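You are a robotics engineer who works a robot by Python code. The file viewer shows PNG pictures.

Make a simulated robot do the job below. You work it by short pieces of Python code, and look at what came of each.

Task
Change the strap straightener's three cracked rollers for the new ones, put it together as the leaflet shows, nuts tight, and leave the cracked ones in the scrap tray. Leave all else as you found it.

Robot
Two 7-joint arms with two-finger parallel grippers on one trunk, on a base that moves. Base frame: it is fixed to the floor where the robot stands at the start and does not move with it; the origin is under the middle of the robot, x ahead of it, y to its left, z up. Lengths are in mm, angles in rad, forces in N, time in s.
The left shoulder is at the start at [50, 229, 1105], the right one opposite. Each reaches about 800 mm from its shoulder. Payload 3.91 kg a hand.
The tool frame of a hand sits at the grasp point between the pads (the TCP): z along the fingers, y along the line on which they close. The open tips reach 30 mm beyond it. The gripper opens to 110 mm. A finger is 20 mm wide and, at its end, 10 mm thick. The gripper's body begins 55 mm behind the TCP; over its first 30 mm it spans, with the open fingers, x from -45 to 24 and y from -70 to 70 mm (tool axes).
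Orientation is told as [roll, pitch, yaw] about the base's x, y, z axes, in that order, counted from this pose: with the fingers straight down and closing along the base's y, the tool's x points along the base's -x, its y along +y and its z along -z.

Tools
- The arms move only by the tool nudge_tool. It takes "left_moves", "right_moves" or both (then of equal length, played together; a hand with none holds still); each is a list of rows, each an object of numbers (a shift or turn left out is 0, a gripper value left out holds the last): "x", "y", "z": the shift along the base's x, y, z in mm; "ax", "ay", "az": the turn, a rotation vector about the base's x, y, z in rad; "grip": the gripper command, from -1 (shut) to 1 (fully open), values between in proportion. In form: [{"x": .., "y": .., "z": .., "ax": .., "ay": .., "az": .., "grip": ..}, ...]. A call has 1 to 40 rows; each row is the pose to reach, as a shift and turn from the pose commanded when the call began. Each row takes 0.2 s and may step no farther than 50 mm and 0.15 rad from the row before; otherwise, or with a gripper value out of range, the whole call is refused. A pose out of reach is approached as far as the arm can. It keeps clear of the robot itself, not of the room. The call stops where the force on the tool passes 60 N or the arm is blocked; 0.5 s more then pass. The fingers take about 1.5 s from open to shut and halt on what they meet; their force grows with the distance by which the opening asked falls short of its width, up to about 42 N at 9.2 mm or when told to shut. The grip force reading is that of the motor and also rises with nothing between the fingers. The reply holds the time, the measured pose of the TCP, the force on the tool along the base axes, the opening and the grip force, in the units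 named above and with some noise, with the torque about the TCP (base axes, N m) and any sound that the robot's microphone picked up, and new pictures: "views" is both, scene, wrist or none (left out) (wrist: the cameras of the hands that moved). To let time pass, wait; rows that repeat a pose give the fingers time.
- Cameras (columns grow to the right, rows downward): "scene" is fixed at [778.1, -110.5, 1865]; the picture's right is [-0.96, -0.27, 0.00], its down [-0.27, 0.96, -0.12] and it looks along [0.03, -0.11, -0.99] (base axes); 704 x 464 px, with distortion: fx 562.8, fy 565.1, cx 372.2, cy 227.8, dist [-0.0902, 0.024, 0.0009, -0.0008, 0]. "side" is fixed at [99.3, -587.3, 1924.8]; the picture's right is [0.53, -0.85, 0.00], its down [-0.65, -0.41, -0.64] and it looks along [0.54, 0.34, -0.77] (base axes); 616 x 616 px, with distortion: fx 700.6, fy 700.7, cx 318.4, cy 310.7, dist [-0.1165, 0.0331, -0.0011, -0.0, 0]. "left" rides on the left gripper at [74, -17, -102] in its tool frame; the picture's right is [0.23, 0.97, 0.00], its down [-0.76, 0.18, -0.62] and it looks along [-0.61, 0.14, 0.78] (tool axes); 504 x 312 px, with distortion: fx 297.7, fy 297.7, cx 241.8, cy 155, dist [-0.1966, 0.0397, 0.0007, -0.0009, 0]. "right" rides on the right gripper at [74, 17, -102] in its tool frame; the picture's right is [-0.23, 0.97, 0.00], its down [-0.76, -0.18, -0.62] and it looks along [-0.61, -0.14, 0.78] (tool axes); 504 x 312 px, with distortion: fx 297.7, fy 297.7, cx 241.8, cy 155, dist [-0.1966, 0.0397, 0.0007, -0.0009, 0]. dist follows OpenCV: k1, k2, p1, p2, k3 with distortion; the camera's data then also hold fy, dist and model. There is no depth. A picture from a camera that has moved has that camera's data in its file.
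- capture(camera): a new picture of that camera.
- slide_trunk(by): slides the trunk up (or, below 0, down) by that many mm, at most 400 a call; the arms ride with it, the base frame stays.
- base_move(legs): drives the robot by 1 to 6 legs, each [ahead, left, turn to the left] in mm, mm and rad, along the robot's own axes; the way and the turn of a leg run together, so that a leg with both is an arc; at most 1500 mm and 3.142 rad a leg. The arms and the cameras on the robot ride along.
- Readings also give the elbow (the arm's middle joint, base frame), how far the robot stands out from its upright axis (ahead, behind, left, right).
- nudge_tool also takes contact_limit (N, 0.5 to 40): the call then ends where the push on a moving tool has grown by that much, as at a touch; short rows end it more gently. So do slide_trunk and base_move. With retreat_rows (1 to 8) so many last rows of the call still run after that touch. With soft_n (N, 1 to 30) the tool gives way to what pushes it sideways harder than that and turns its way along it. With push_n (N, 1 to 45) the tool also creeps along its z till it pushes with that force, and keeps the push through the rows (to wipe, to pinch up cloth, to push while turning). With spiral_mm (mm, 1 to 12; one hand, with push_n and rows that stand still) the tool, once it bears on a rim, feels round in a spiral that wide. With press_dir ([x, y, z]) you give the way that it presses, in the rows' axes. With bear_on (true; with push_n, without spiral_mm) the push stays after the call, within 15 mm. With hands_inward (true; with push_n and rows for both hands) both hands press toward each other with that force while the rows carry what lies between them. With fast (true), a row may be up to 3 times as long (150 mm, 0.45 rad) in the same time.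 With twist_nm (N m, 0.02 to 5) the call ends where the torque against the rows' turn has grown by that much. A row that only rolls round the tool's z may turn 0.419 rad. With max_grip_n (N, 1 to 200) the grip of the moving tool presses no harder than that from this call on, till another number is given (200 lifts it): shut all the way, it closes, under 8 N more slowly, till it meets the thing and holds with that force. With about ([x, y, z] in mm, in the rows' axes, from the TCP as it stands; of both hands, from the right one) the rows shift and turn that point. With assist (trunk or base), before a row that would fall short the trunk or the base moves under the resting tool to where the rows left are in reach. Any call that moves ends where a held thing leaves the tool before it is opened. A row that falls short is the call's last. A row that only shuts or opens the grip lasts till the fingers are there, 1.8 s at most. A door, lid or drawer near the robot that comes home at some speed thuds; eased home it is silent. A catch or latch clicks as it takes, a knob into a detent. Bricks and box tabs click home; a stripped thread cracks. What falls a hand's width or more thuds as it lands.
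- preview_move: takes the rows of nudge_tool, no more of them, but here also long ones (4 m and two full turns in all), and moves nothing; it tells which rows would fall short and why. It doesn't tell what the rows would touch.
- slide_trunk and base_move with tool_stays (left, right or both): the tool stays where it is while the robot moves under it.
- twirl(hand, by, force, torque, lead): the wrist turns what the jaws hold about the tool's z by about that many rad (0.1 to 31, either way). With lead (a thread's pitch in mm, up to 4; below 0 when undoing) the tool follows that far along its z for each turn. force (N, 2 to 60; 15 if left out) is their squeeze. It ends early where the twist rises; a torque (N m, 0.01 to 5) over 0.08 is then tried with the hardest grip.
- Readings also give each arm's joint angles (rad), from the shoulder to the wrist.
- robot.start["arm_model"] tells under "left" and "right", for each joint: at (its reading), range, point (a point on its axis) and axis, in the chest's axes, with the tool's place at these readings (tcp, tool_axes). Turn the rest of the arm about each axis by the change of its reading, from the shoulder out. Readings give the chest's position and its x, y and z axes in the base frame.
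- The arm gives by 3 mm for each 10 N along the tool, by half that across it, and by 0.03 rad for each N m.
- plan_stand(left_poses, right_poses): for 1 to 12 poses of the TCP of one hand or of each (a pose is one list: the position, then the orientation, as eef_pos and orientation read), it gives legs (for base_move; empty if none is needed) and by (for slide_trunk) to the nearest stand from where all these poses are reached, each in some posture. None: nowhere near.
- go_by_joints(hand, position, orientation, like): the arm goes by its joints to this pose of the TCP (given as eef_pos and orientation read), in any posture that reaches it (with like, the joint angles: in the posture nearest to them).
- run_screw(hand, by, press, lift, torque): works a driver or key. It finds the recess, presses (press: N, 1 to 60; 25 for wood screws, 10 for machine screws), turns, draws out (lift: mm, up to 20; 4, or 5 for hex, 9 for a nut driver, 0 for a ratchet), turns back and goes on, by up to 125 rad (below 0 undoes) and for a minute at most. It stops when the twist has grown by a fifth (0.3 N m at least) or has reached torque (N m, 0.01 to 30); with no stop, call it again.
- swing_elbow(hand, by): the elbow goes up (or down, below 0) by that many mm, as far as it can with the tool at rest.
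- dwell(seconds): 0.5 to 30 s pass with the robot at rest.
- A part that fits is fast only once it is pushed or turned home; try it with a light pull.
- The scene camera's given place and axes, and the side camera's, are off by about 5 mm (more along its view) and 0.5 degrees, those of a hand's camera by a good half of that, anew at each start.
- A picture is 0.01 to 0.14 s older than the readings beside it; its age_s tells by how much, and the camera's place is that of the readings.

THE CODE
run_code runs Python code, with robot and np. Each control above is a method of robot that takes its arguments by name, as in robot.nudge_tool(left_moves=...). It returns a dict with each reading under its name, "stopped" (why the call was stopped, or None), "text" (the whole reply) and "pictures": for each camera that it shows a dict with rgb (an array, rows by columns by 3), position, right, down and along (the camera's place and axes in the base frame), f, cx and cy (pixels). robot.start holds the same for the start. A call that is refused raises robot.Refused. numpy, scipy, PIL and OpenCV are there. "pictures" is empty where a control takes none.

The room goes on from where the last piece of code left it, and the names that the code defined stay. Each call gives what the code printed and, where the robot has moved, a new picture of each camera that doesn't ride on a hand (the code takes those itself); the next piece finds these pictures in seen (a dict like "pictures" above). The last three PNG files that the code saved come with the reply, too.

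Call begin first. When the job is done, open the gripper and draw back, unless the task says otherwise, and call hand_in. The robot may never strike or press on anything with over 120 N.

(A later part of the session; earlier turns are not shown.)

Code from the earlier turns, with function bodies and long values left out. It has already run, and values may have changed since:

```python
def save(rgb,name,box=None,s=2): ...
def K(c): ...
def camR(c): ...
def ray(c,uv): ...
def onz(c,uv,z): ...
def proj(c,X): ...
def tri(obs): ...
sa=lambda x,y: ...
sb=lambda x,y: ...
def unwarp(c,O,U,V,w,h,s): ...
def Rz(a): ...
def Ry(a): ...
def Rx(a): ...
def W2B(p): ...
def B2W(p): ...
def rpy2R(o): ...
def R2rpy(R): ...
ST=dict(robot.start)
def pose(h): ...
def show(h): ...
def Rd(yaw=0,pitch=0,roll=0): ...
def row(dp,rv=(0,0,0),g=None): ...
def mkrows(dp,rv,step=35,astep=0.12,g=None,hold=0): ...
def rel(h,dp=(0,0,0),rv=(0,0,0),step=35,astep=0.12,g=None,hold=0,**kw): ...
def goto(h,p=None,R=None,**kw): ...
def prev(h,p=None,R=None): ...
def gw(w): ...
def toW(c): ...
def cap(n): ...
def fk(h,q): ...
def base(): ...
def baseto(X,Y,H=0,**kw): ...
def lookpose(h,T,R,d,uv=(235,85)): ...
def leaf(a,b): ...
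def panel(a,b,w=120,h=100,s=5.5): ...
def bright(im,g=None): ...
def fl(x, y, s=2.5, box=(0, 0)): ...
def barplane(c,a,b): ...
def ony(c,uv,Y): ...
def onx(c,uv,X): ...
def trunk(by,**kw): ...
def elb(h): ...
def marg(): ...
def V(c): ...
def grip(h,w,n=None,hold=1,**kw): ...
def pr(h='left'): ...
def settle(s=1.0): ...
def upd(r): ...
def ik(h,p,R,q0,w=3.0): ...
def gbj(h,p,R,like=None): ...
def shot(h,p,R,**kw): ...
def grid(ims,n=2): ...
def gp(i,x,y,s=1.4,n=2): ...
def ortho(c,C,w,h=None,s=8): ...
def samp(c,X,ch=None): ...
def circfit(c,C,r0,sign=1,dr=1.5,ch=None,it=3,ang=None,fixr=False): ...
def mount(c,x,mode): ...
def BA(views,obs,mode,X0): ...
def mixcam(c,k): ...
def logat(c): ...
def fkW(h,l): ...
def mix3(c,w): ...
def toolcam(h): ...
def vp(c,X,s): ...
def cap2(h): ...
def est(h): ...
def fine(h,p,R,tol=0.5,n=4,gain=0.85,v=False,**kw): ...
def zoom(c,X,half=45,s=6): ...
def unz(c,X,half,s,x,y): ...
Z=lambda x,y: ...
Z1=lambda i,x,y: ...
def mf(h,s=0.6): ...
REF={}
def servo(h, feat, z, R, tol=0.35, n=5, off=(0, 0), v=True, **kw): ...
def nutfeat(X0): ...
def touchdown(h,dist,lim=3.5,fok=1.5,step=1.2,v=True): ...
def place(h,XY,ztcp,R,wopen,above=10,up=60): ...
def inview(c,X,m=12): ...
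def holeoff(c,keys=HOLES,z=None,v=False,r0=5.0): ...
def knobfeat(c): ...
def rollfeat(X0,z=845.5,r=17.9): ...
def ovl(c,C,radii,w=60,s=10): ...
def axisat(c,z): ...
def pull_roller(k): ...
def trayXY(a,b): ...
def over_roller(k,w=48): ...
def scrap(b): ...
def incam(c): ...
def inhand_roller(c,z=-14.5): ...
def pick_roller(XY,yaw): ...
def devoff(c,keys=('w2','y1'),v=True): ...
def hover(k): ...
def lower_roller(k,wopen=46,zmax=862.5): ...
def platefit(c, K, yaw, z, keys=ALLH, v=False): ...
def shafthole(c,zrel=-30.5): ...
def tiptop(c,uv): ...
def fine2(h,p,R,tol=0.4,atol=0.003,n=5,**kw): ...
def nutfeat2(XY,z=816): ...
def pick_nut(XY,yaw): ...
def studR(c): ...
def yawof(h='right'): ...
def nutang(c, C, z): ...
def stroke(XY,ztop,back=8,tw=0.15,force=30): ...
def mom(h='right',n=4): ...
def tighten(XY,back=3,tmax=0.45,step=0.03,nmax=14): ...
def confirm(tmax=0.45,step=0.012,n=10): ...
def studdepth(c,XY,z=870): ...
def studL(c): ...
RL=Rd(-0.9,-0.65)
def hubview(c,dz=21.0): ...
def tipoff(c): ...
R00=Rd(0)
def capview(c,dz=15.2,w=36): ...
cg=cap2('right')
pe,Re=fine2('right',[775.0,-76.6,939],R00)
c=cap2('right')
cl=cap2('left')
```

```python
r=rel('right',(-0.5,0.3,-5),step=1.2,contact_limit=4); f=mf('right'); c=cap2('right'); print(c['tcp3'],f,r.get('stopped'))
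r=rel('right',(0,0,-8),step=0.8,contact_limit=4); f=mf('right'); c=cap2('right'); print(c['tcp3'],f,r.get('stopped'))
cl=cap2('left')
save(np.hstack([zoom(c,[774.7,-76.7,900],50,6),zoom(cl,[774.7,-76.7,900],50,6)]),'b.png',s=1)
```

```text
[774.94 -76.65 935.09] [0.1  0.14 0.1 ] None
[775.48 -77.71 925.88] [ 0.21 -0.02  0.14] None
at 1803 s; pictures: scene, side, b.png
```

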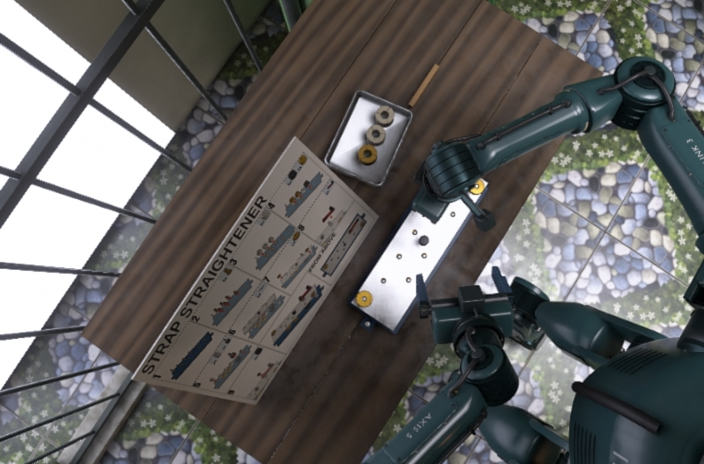

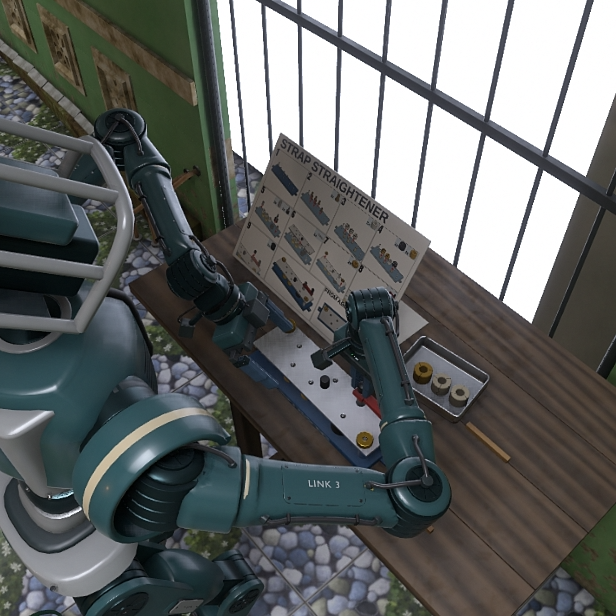

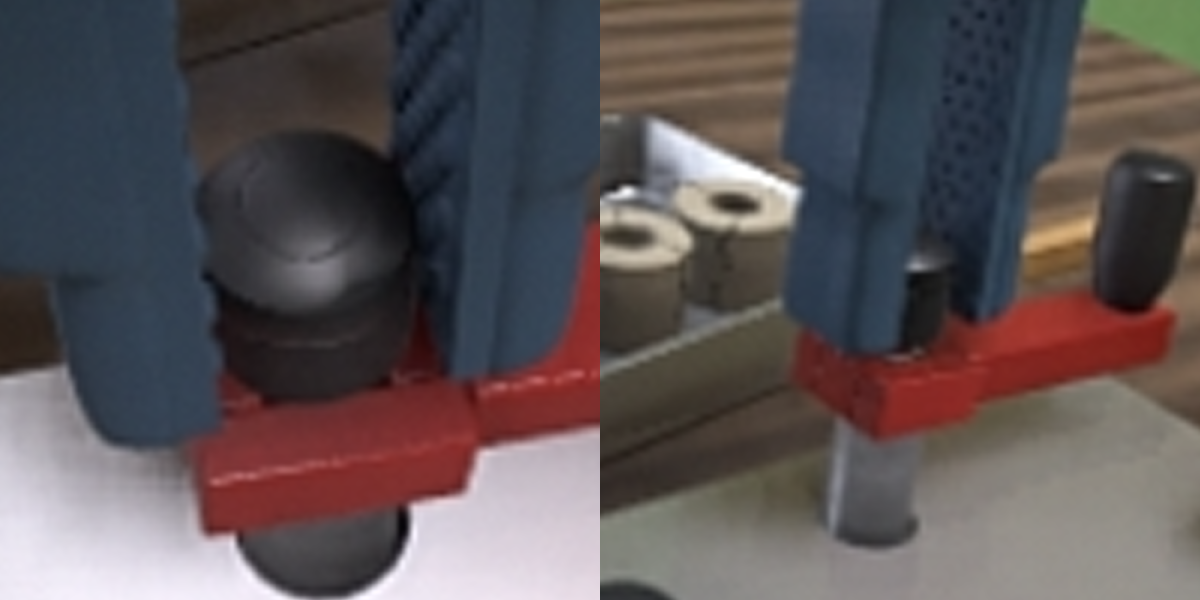

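```python
for i in range(14):
    r=rel('right',(0,0,-0.7)); f=mf('right',0.5); pe,Re=est('right'); print(i,pe,f,B2W(ST['right_moment']))
    if f[2]>11: break
c=cap2('right'); cl=cap2('left')
save(np.hstack([zoom(c,[774.7,-76.7,900],50,6),zoom(REF['cap'],[774.7,-76.7,900],50,6)]),'a.png',s=1)
save(zoom(cl,[774.7,-76.7,900],50,8),'b.png',s=1)
```

```text
0 [775.03 -77.51 924.87] [-0.19 -0.19  0.22] [-0.01 -0.   -0.01]
1 [774.9  -77.37 924.9 ] [-0.24 -0.15  0.24] [-0.   -0.02 -0.01]
2 [775.09 -76.82 924.35] [-0.31 -0.16 -0.35] [-0.    0.01  0.01]
3 [774.61 -77.02 923.14] [ 0.12  0.09 -0.07] [0.04 0.01 0.03]
4 [774.61 -77.02 923.17] [ 0.25 -0.13  0.23] [-0.01  0.02  0.01]
5 [774.9  -77.05 921.86] [-0.09 -0.1   0.03] [ 0.02 -0.02 -0.05]
6 [774.86 -76.94 921.29] [ 0.19 -0.07  1.51] [ 0.02 -0.    0.03]
7 [774.73 -76.99 921.09] [-0.13  0.44  1.5 ] [ 0.01  0.   -0.02]
8 [774.86 -77.2  921.44] [-0.58  0.75  4.34] [-0.01  0.04  0.03]
9 [774.83 -77.3  921.44] [-0.38  0.72  4.39] [0.02 0.05 0.  ]
10 [774.73 -77.13 921.3 ] [-0.32 -0.36  6.41] [-0.01  0.05  0.  ]
11 [774.72 -76.68 921.04] [-0.87 -0.37  8.26] [-0.02  0.02 -0.04]
12 [774.71 -76.64 921.04] [-1.08 -0.67  8.3 ] [-0.02  0.06  0.01]
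  >> heard: snap
13 [774.65 -76.67 921.12] [-1.47 -0.93 10.5 ] [-0.02  0.06  0.01]
at 1815 s; pictures: scene, side, a.png, b.png
```

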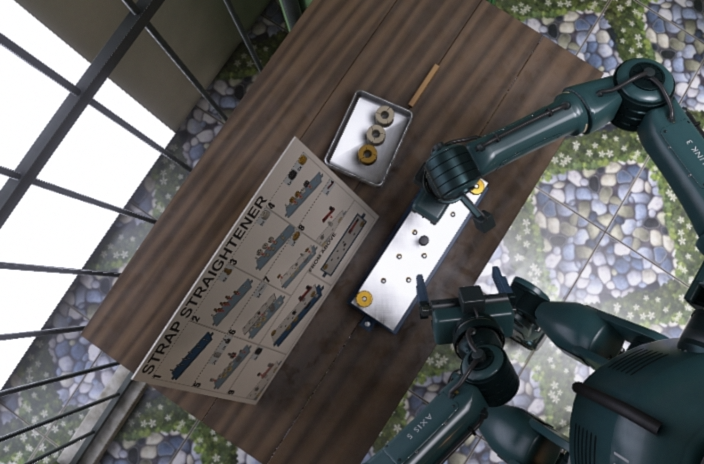

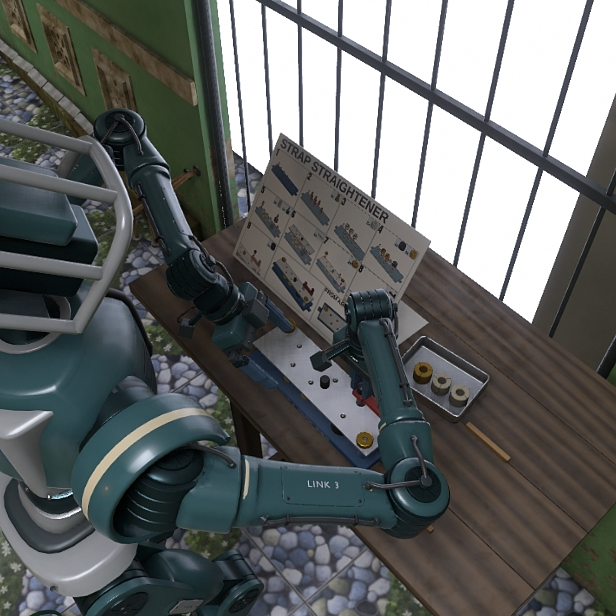

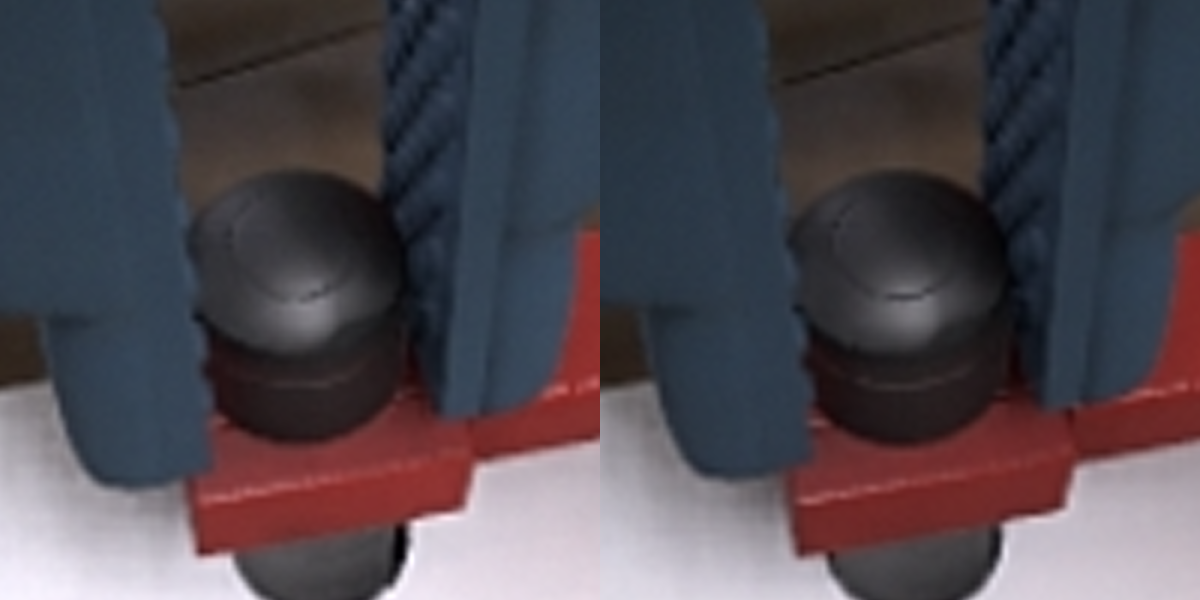

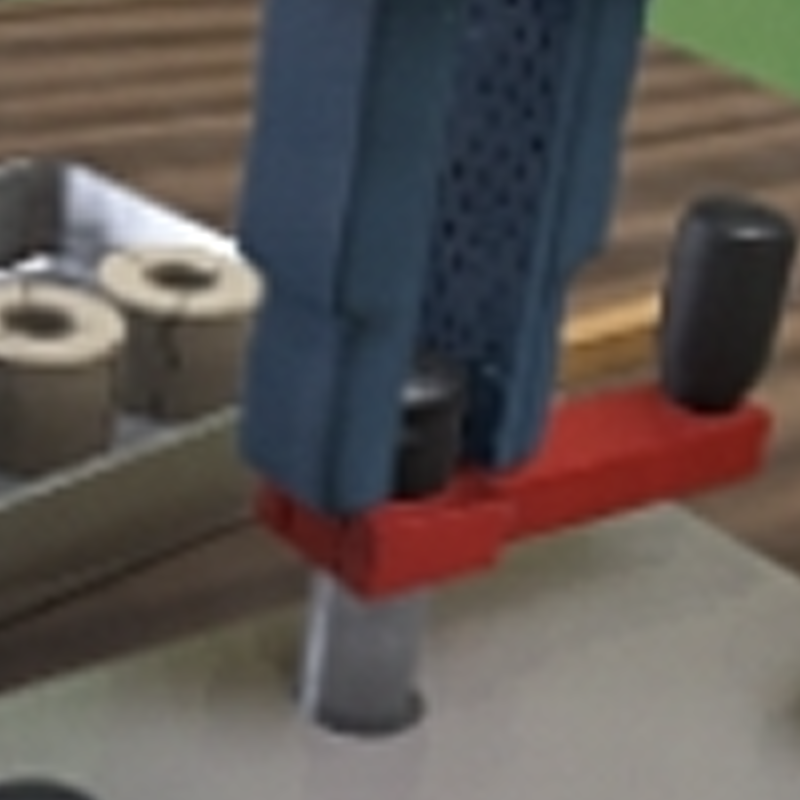

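```python
rel('right',(0,0,2.0),step=1); f=mf('right'); print(f,est('right')[0])
for i in range(12):
    r=rel('right',(0,0,0.4)); f=mf('right',0.5); pe,Re=est('right'); print(i,pe,f)
    if f[2]<-1.0 or pe[2]>923: break
c=cap2('right')
save(np.hstack([zoom(c,[774.7,-76.7,900],50,6),zoom(REF['cap'],[774.7,-76.7,900],50,6)]),'a.png',s=1)
```

```text
[-1.06 -0.53  6.48] [774.62 -76.81 921.16]
0 [774.62 -76.81 921.16] [-1.2  -0.16  6.52]
1 [774.62 -76.81 921.16] [-1.1  -0.38  6.68]
2 [774.34 -77.16 921.26] [-0.36 -0.77  4.92]
3 [774.34 -77.16 921.26] [-1.01 -0.36  4.59]
4 [774.34 -77.16 921.26] [-0.99 -1.01  5.24]
5 [774.21 -77.12 921.29] [-0.34 -0.11  2.1 ]
6 [774.22 -77.11 921.29] [-0.63 -0.03  2.62]
7 [775.05 -77.34 922.05] [-0.31  0.74  0.17]
8 [775.06 -77.37 922.02] [-0.3   0.48 -0.39]
9 [775.06 -77.37 922.02] [-0.33  0.28  0.05]
10 [775.07 -77.35 922.48] [-0.09 -0.4  -1.31]
at 1826 s; pictures: scene, side, a.png
```

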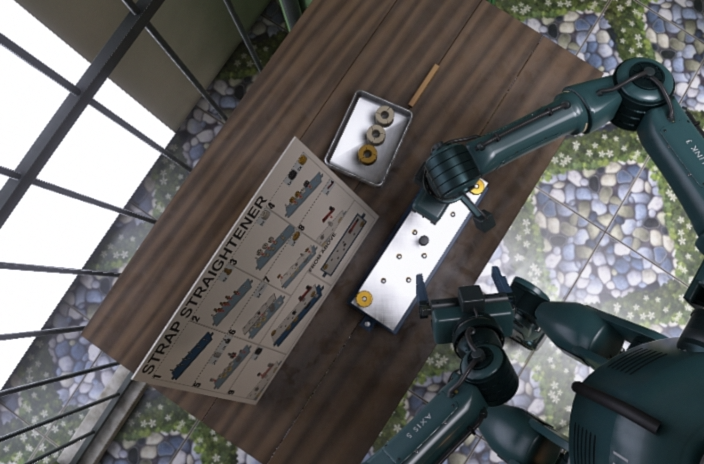

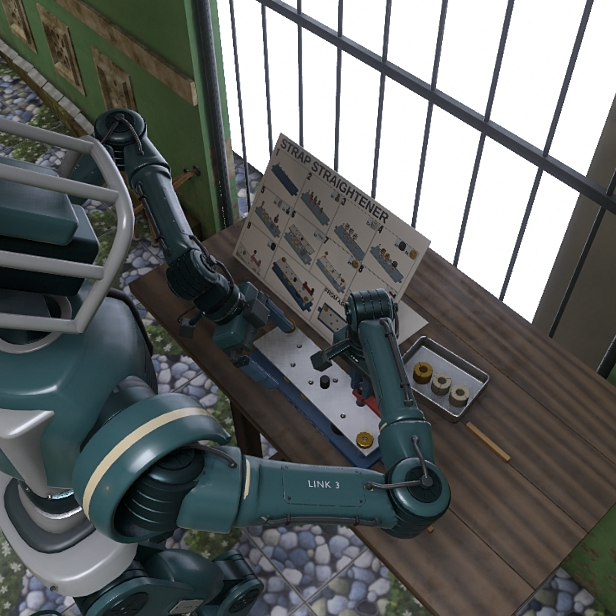

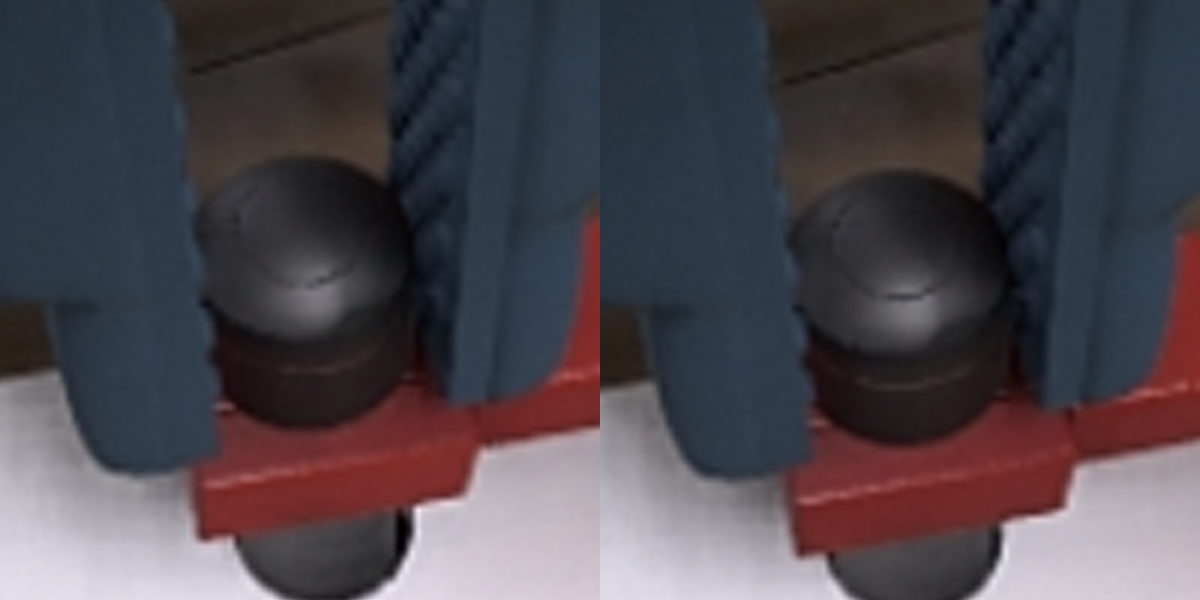

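```python
for i in range(14):
    r=rel('right',(0,0,-0.9)); f=mf('right',0.5)
    if f[2]>9.5: break
print(f,est('right')[0])
for i in range(10):
    r=rel('right',(0,0,0.9)); f=mf('right',0.5)
    if f[2]<3.5: break
print(f,est('right')[0])
grip('right',38); settle(0.6); c=cap2('right'); cl=cap2('left')
save(np.hstack([zoom(c,[774.7,-76.7,900],50,6),zoom(REF['cap_open'],[774.7,-76.7,900],50,6)]),'a.png',s=1)
rel('right',(0,0,70),step=12); show('right')
cl=cap2('left'); save(V(cl),'b.png')
save(zoom(cl,[774.7,-90,890],60,7),'c.png',s=1)
```

```text
[-1.27 -0.2  10.29] [775.68 -77.13 921.44]
[-0.06 -0.44  2.34] [775.69 -77.11 921.55]
right W [775.55 -77.21 991.5 ] rpy [-0.001, -0.003, 0.002] F [-0.04 -0.54 -0.1 ] M [-0.01 -0.    0.02] w 38.0 gf 0.1 q [ 1.28  0.67 -1.24  1.8   1.38 -1.76  1.07] t 1839.0
at 1839 s; pictures: scene, side, a.png, b.png, c.png
```

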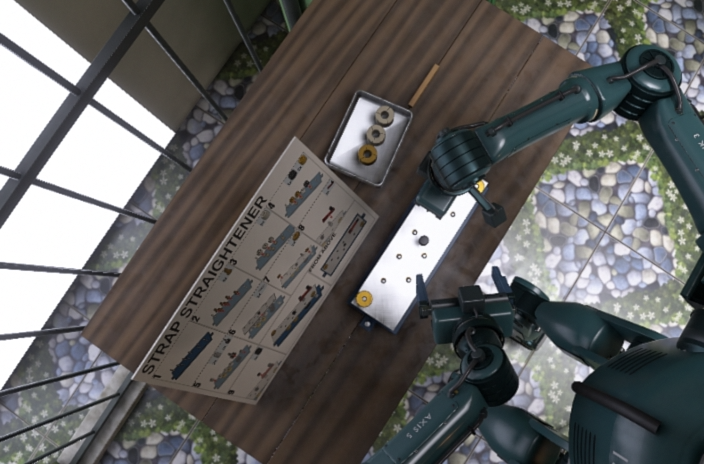

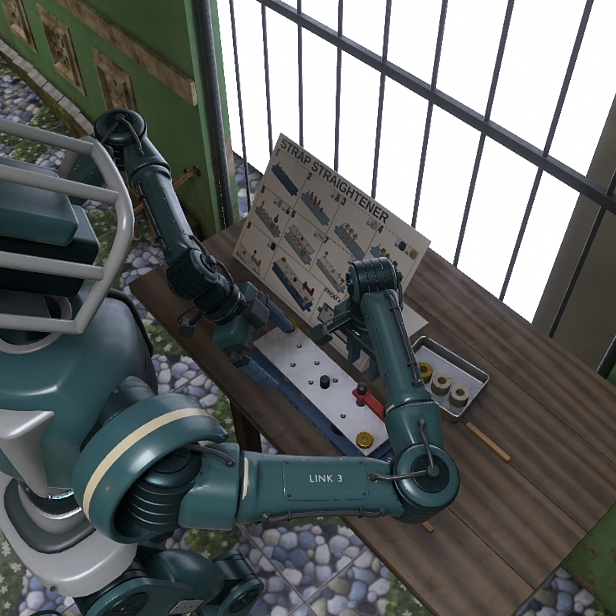

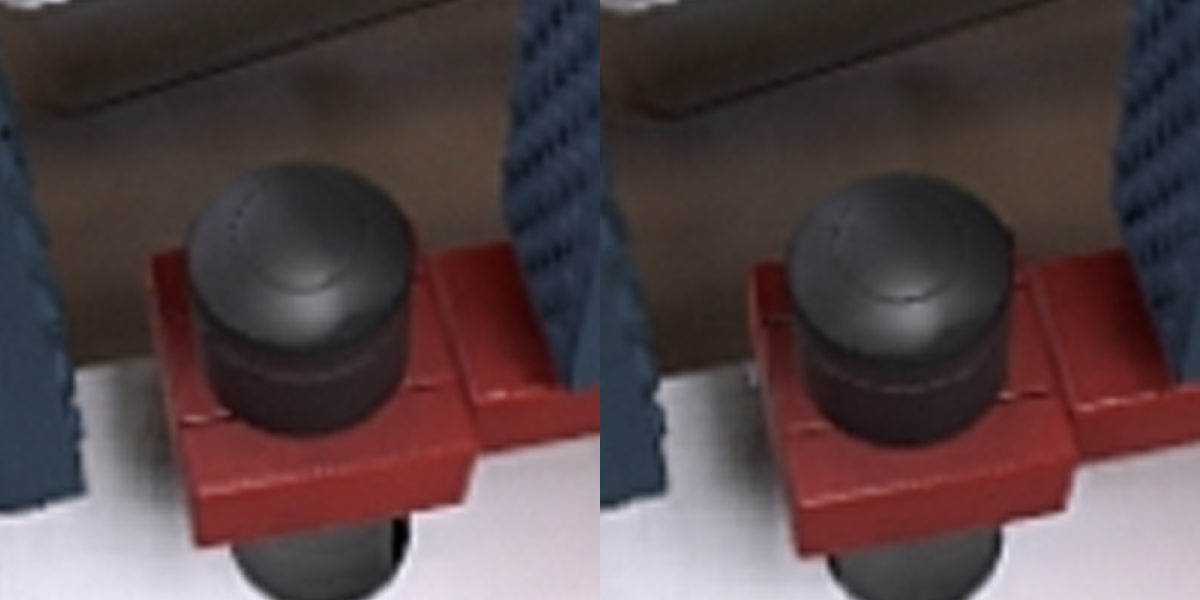

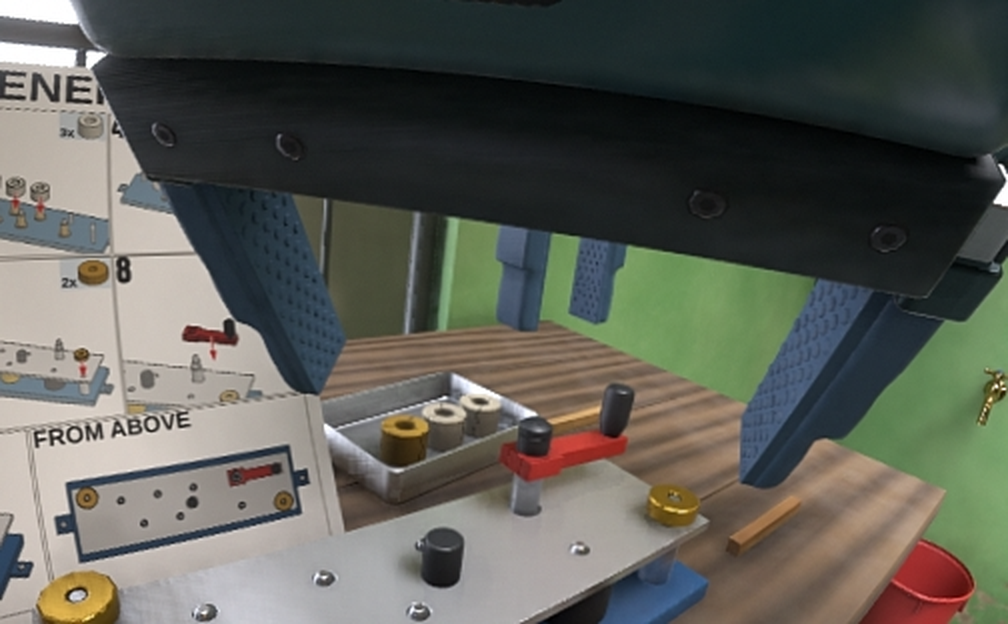

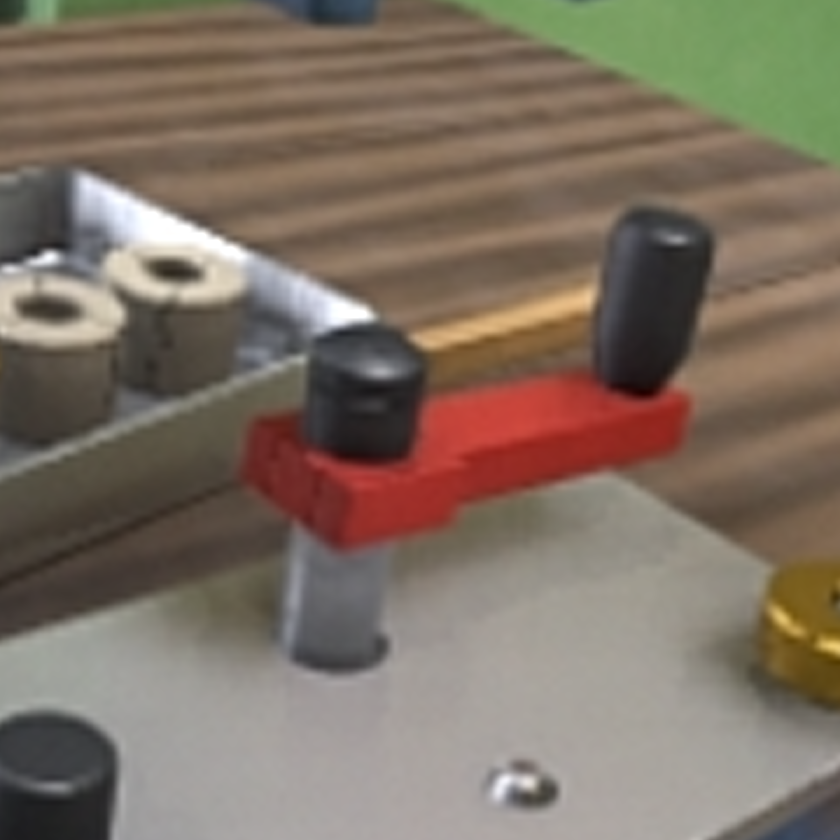

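```python
prev('right',[680,-330,1030],Rd(0.5,-0.3))
goto('right',[775,-77,1030],R00); 
c=cap2('right'); save(V(c),'a.png')
goto('right',[680,-330,1030],Rd(0.5,-0.3),g=1.0); show('right')
RL2=Rd(-0.6,-0.75)
p=lookpose('left',[750,10,850],RL2,330); print(p); prev('left',p,RL2)
```

```text
every row is in reach
right W [ 681.65 -330.8  1031.2 ] rpy [0.002, -0.304, 0.5] F [ 0.31 -0.32 -0.2 ] M [-0.02  0.02  0.  ] w 109.5 gf 0.1 q [ 1.16  1.72 -1.12  2.11  1.67 -1.27 -0.1 ] t 1842.0
[596.05 106.69 949.36]
left hand would fall short: row 3, 4 (row 3: joint 4 at its end (1 is at the shoulder); short by 7.0 mm and 0.017 rad; the last pose is in reach with the trunk moved by 50.0 mm; with assist the robot looks for a place from which the rows are in reach)
at 1842 s; pictures: scene, side, a.png
```

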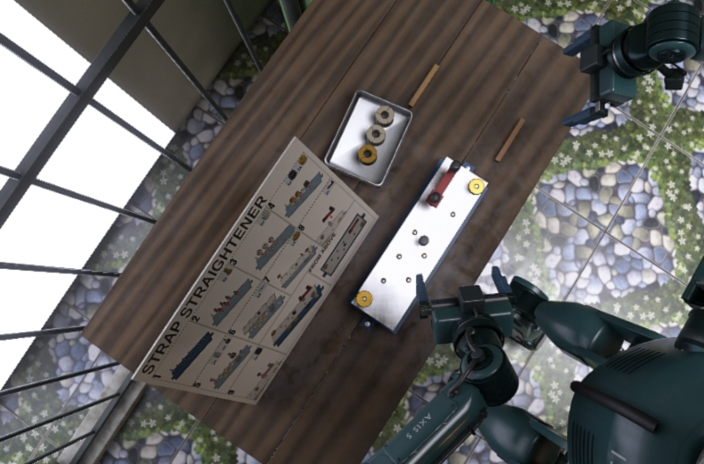

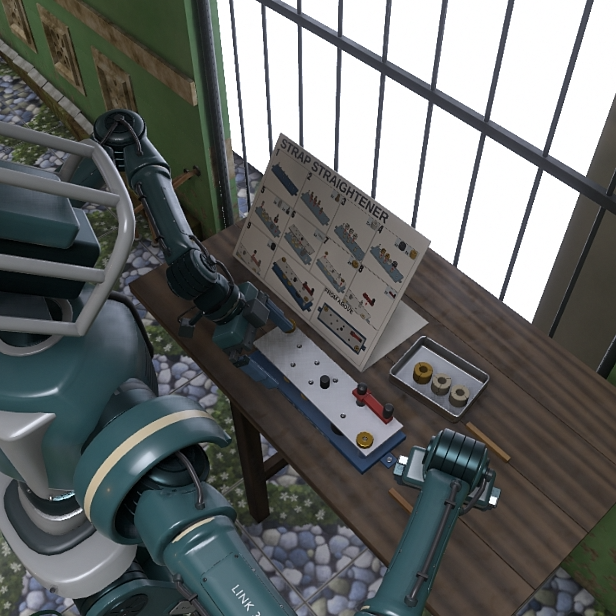

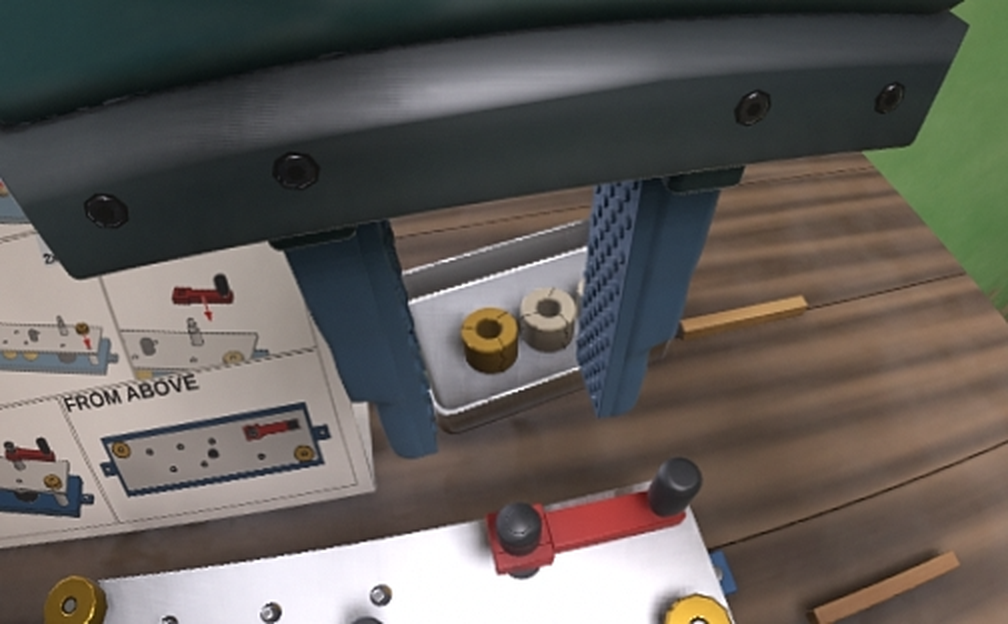

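```python
p=[615,130,960]; RL2=Rd(-0.7,-0.72)
prev('left',p,RL2)
goto('left',p,RL2); settle(0.6); show('left')
cl=cap2('left'); save(V(cl),'a.png',s=2.6)
prev('left',[700,326,1030],Rd(-1.2,-0.6))
goto('left',[650,200,1020],Rd(-1.0,-0.65)); goto('left',[700,326,1030],Rd(-1.2,-0.6)); show('left')
s0=robot.start['pictures']; print(s0.keys())
n1=robot.capture(camera='scene'); n2=robot.capture(camera='side')
def rgb(r,k): return r['pictures'][k]['rgb'] if 'pictures' in r else r['rgb']
save(np.hstack([s0['scene']['rgb'],rgb(n1,'scene')]),'b.png',s=1.2)
save(np.hstack([s0['side']['rgb'],rgb(n2,'side')]),'c.png',s=1.3)
```

```text
left hand would fall short: row 3, 4 (row 3: joint 4 at its end (1 is at the shoulder); short by 8.0 mm and 0.017 rad; the last pose is in reach with the trunk moved by 50.0 mm; with assist the robot looks for a place from which the rows are in reach)
  >> left hand out of reach, approached as far as the arm can: row 3 (row 3: joint 4 at its end (1 is at the shoulder); short by 7.0 mm and 0.017 rad)
left W [632.56 102.3  971.4 ] rpy [0.009, -0.695, -0.77] F [-0.86 -0.26 -1.2 ] M [0.03 0.02 0.  ] w 110.0 gf 0.1 q [ 1.52  0.59 -1.9   2.51  0.56 -1.2   1.38] t 1843.7
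left hand would fall short: row 1, 2, 3 (row 1: joint 4 at its end (1 is at the shoulder); short by 29.0 mm and 0.052 rad; another posture of the arm reaches the last pose; with assist the robot looks for a place from which the rows are in reach)
  >> left hand out of reach, approached as far as the arm can: row 1 (row 1: joint 4 at its end (1 is at the shoulder); short by 25.0 mm and 0.052 rad)
  >> left hand out of reach, approached as far as the arm can: row 1 (row 1: joint 4 at its end (1 is at the shoulder); short by 24.0 mm and 0.035 rad)
left W [639.74 114.01 972.7 ] rpy [-0.001, -0.685, -0.789] F [ 0.44 -0.07  0.2 ] M [-0.02  0.   -0.01] w 110.0 gf 0.1 q [ 1.56  0.67 -1.91  2.51  0.61 -1.12  1.3 ] t 1844.5
dict_keys(['scene', 'right', 'left', 'side'])
at 1845 s; pictures: scene, side, a.png, b.png, c.png
```

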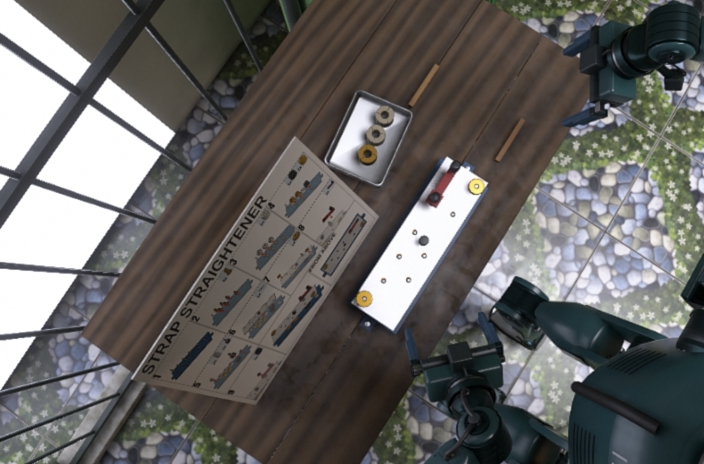

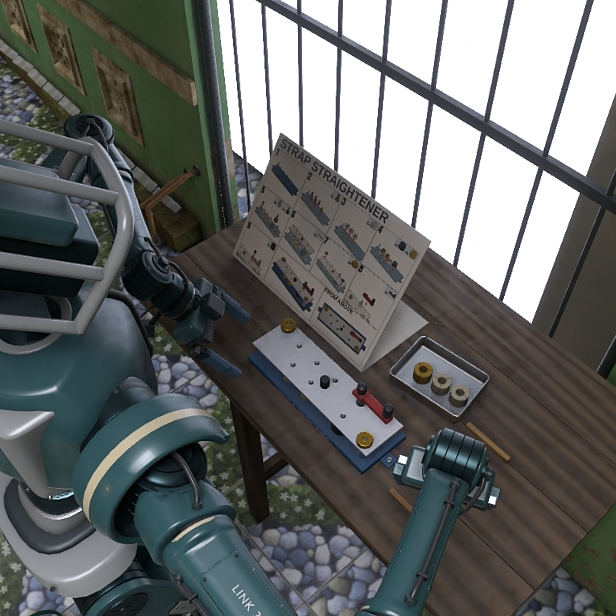

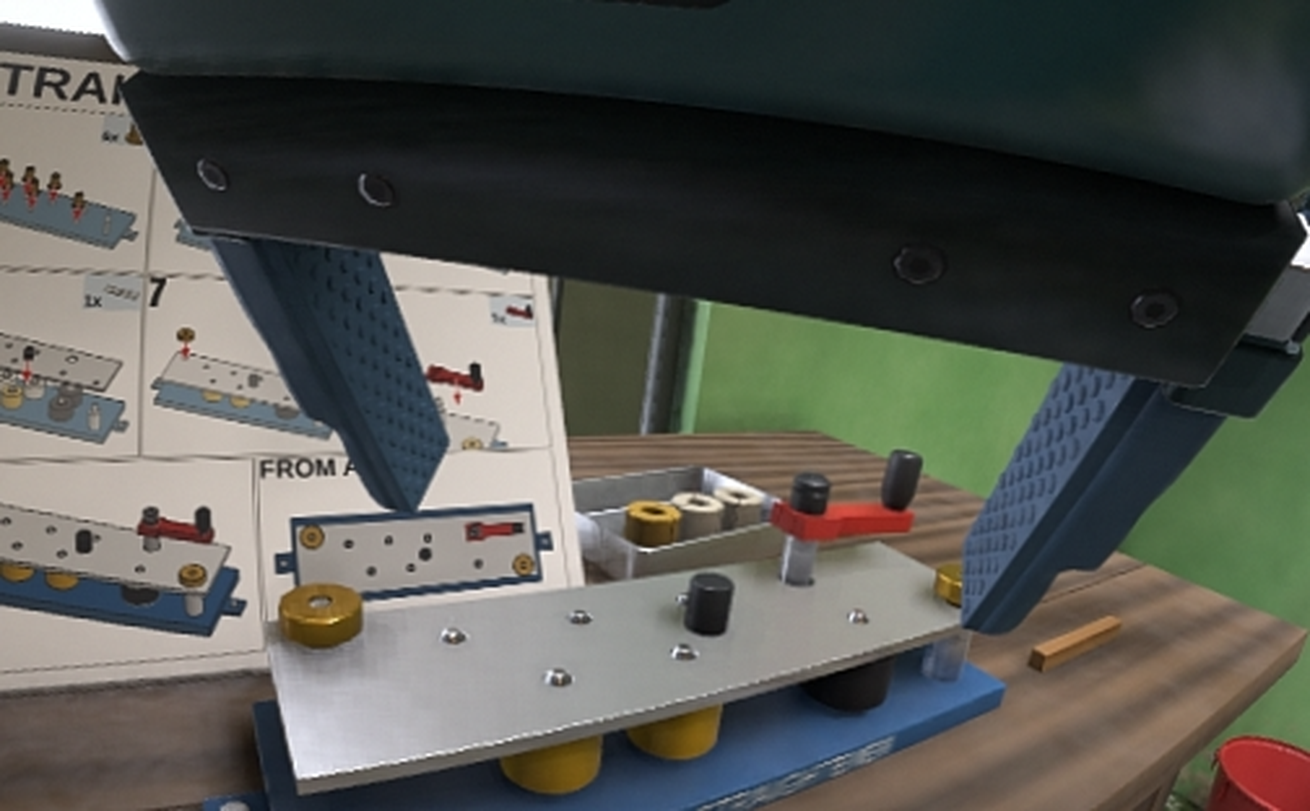

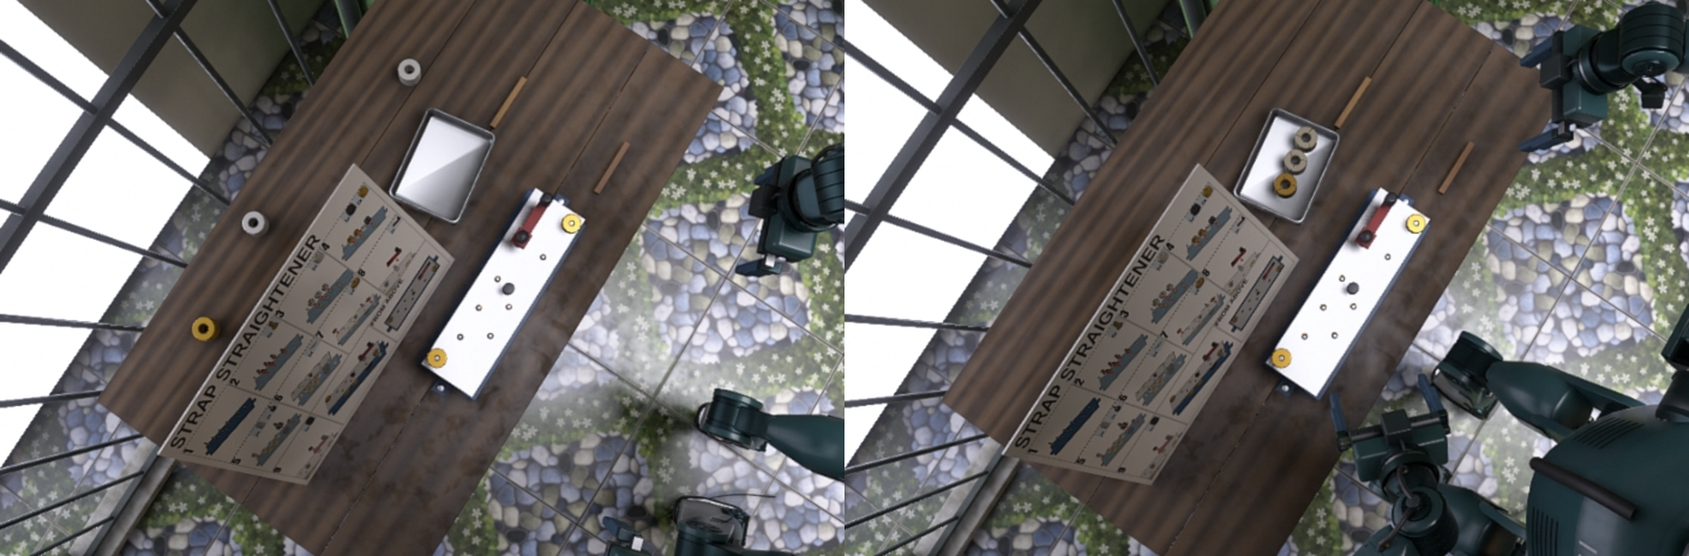

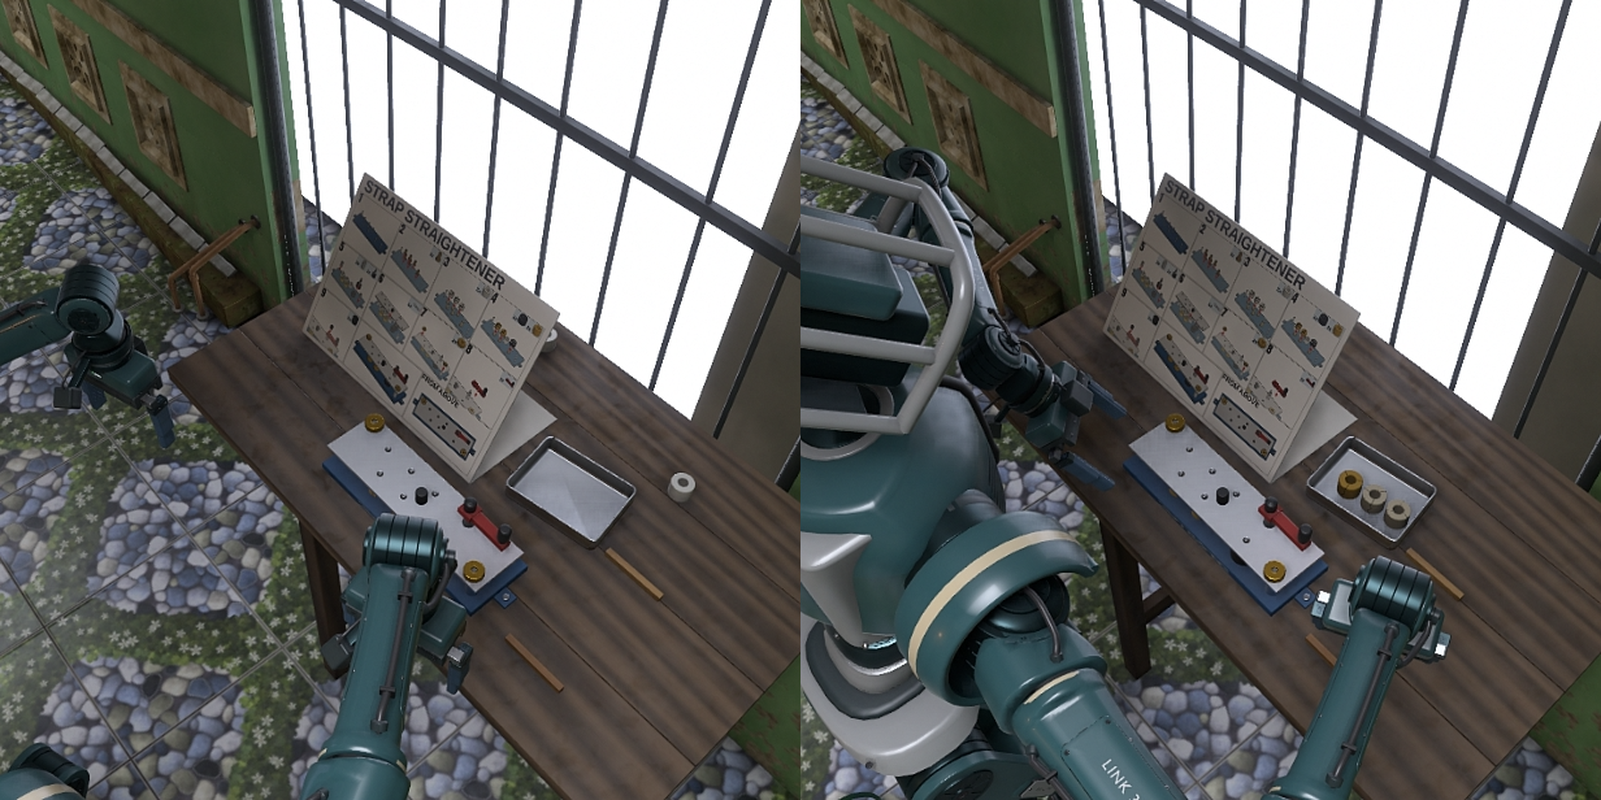

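```python
prev('left',[670,110,1005],RL)
goto('left',[670,110,1005],RL)
prev('left',[732,326,1010],Rd(-1.3,-0.6))
goto('left',[732,326,1010],Rd(-1.3,-0.6)); settle(1.0); show('left'); show('right')
```

```text
every row is in reach
every row is in reach
left W [ 731.73  324.97 1009.3 ] rpy [-0.002, -0.601, -1.299] F [-0.11 -0.66 -0.4 ] M [-0.02  0.03  0.01] w 110.0 gf 0.1 q [ 1.82  1.32 -1.96  2.03  1.97 -0.94 -0.77] t 1848.2
right W [ 680.8  -330.74 1030.2 ] rpy [0.002, -0.302, 0.5] F [-0.04 -0.22  0.  ] M [ 0.   -0.01 -0.01] w 109.5 gf 0.1 q [ 1.25  1.72 -1.23  2.12  1.65 -1.26 -0.09] t 1848.2
at 1848 s; pictures: scene, side
```

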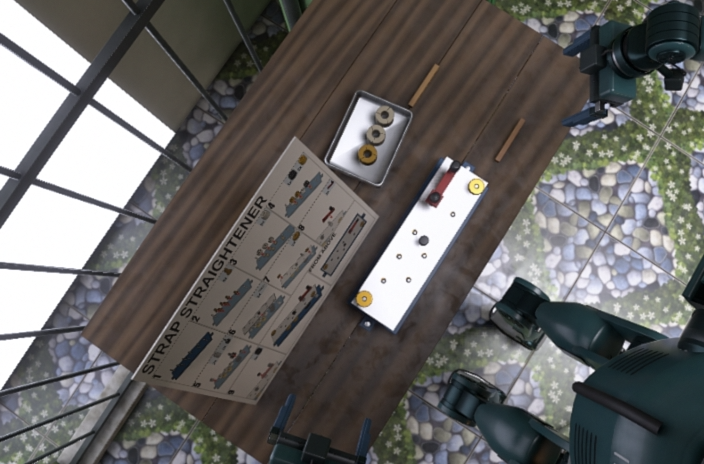

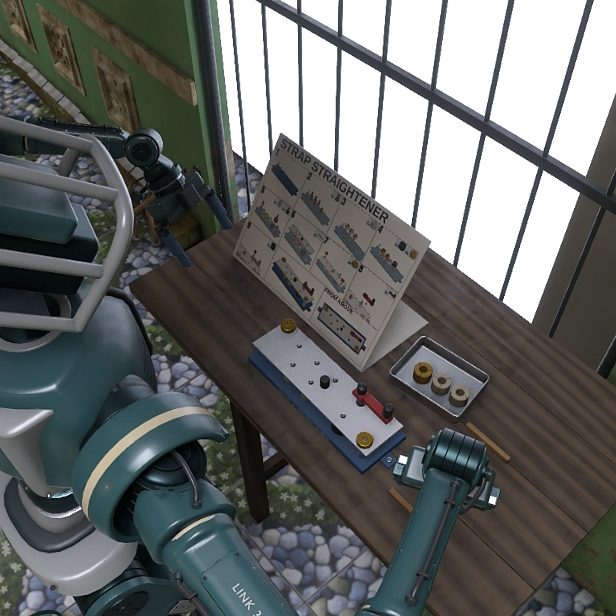

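Request:
hand_in()

```text
Handed in.
```

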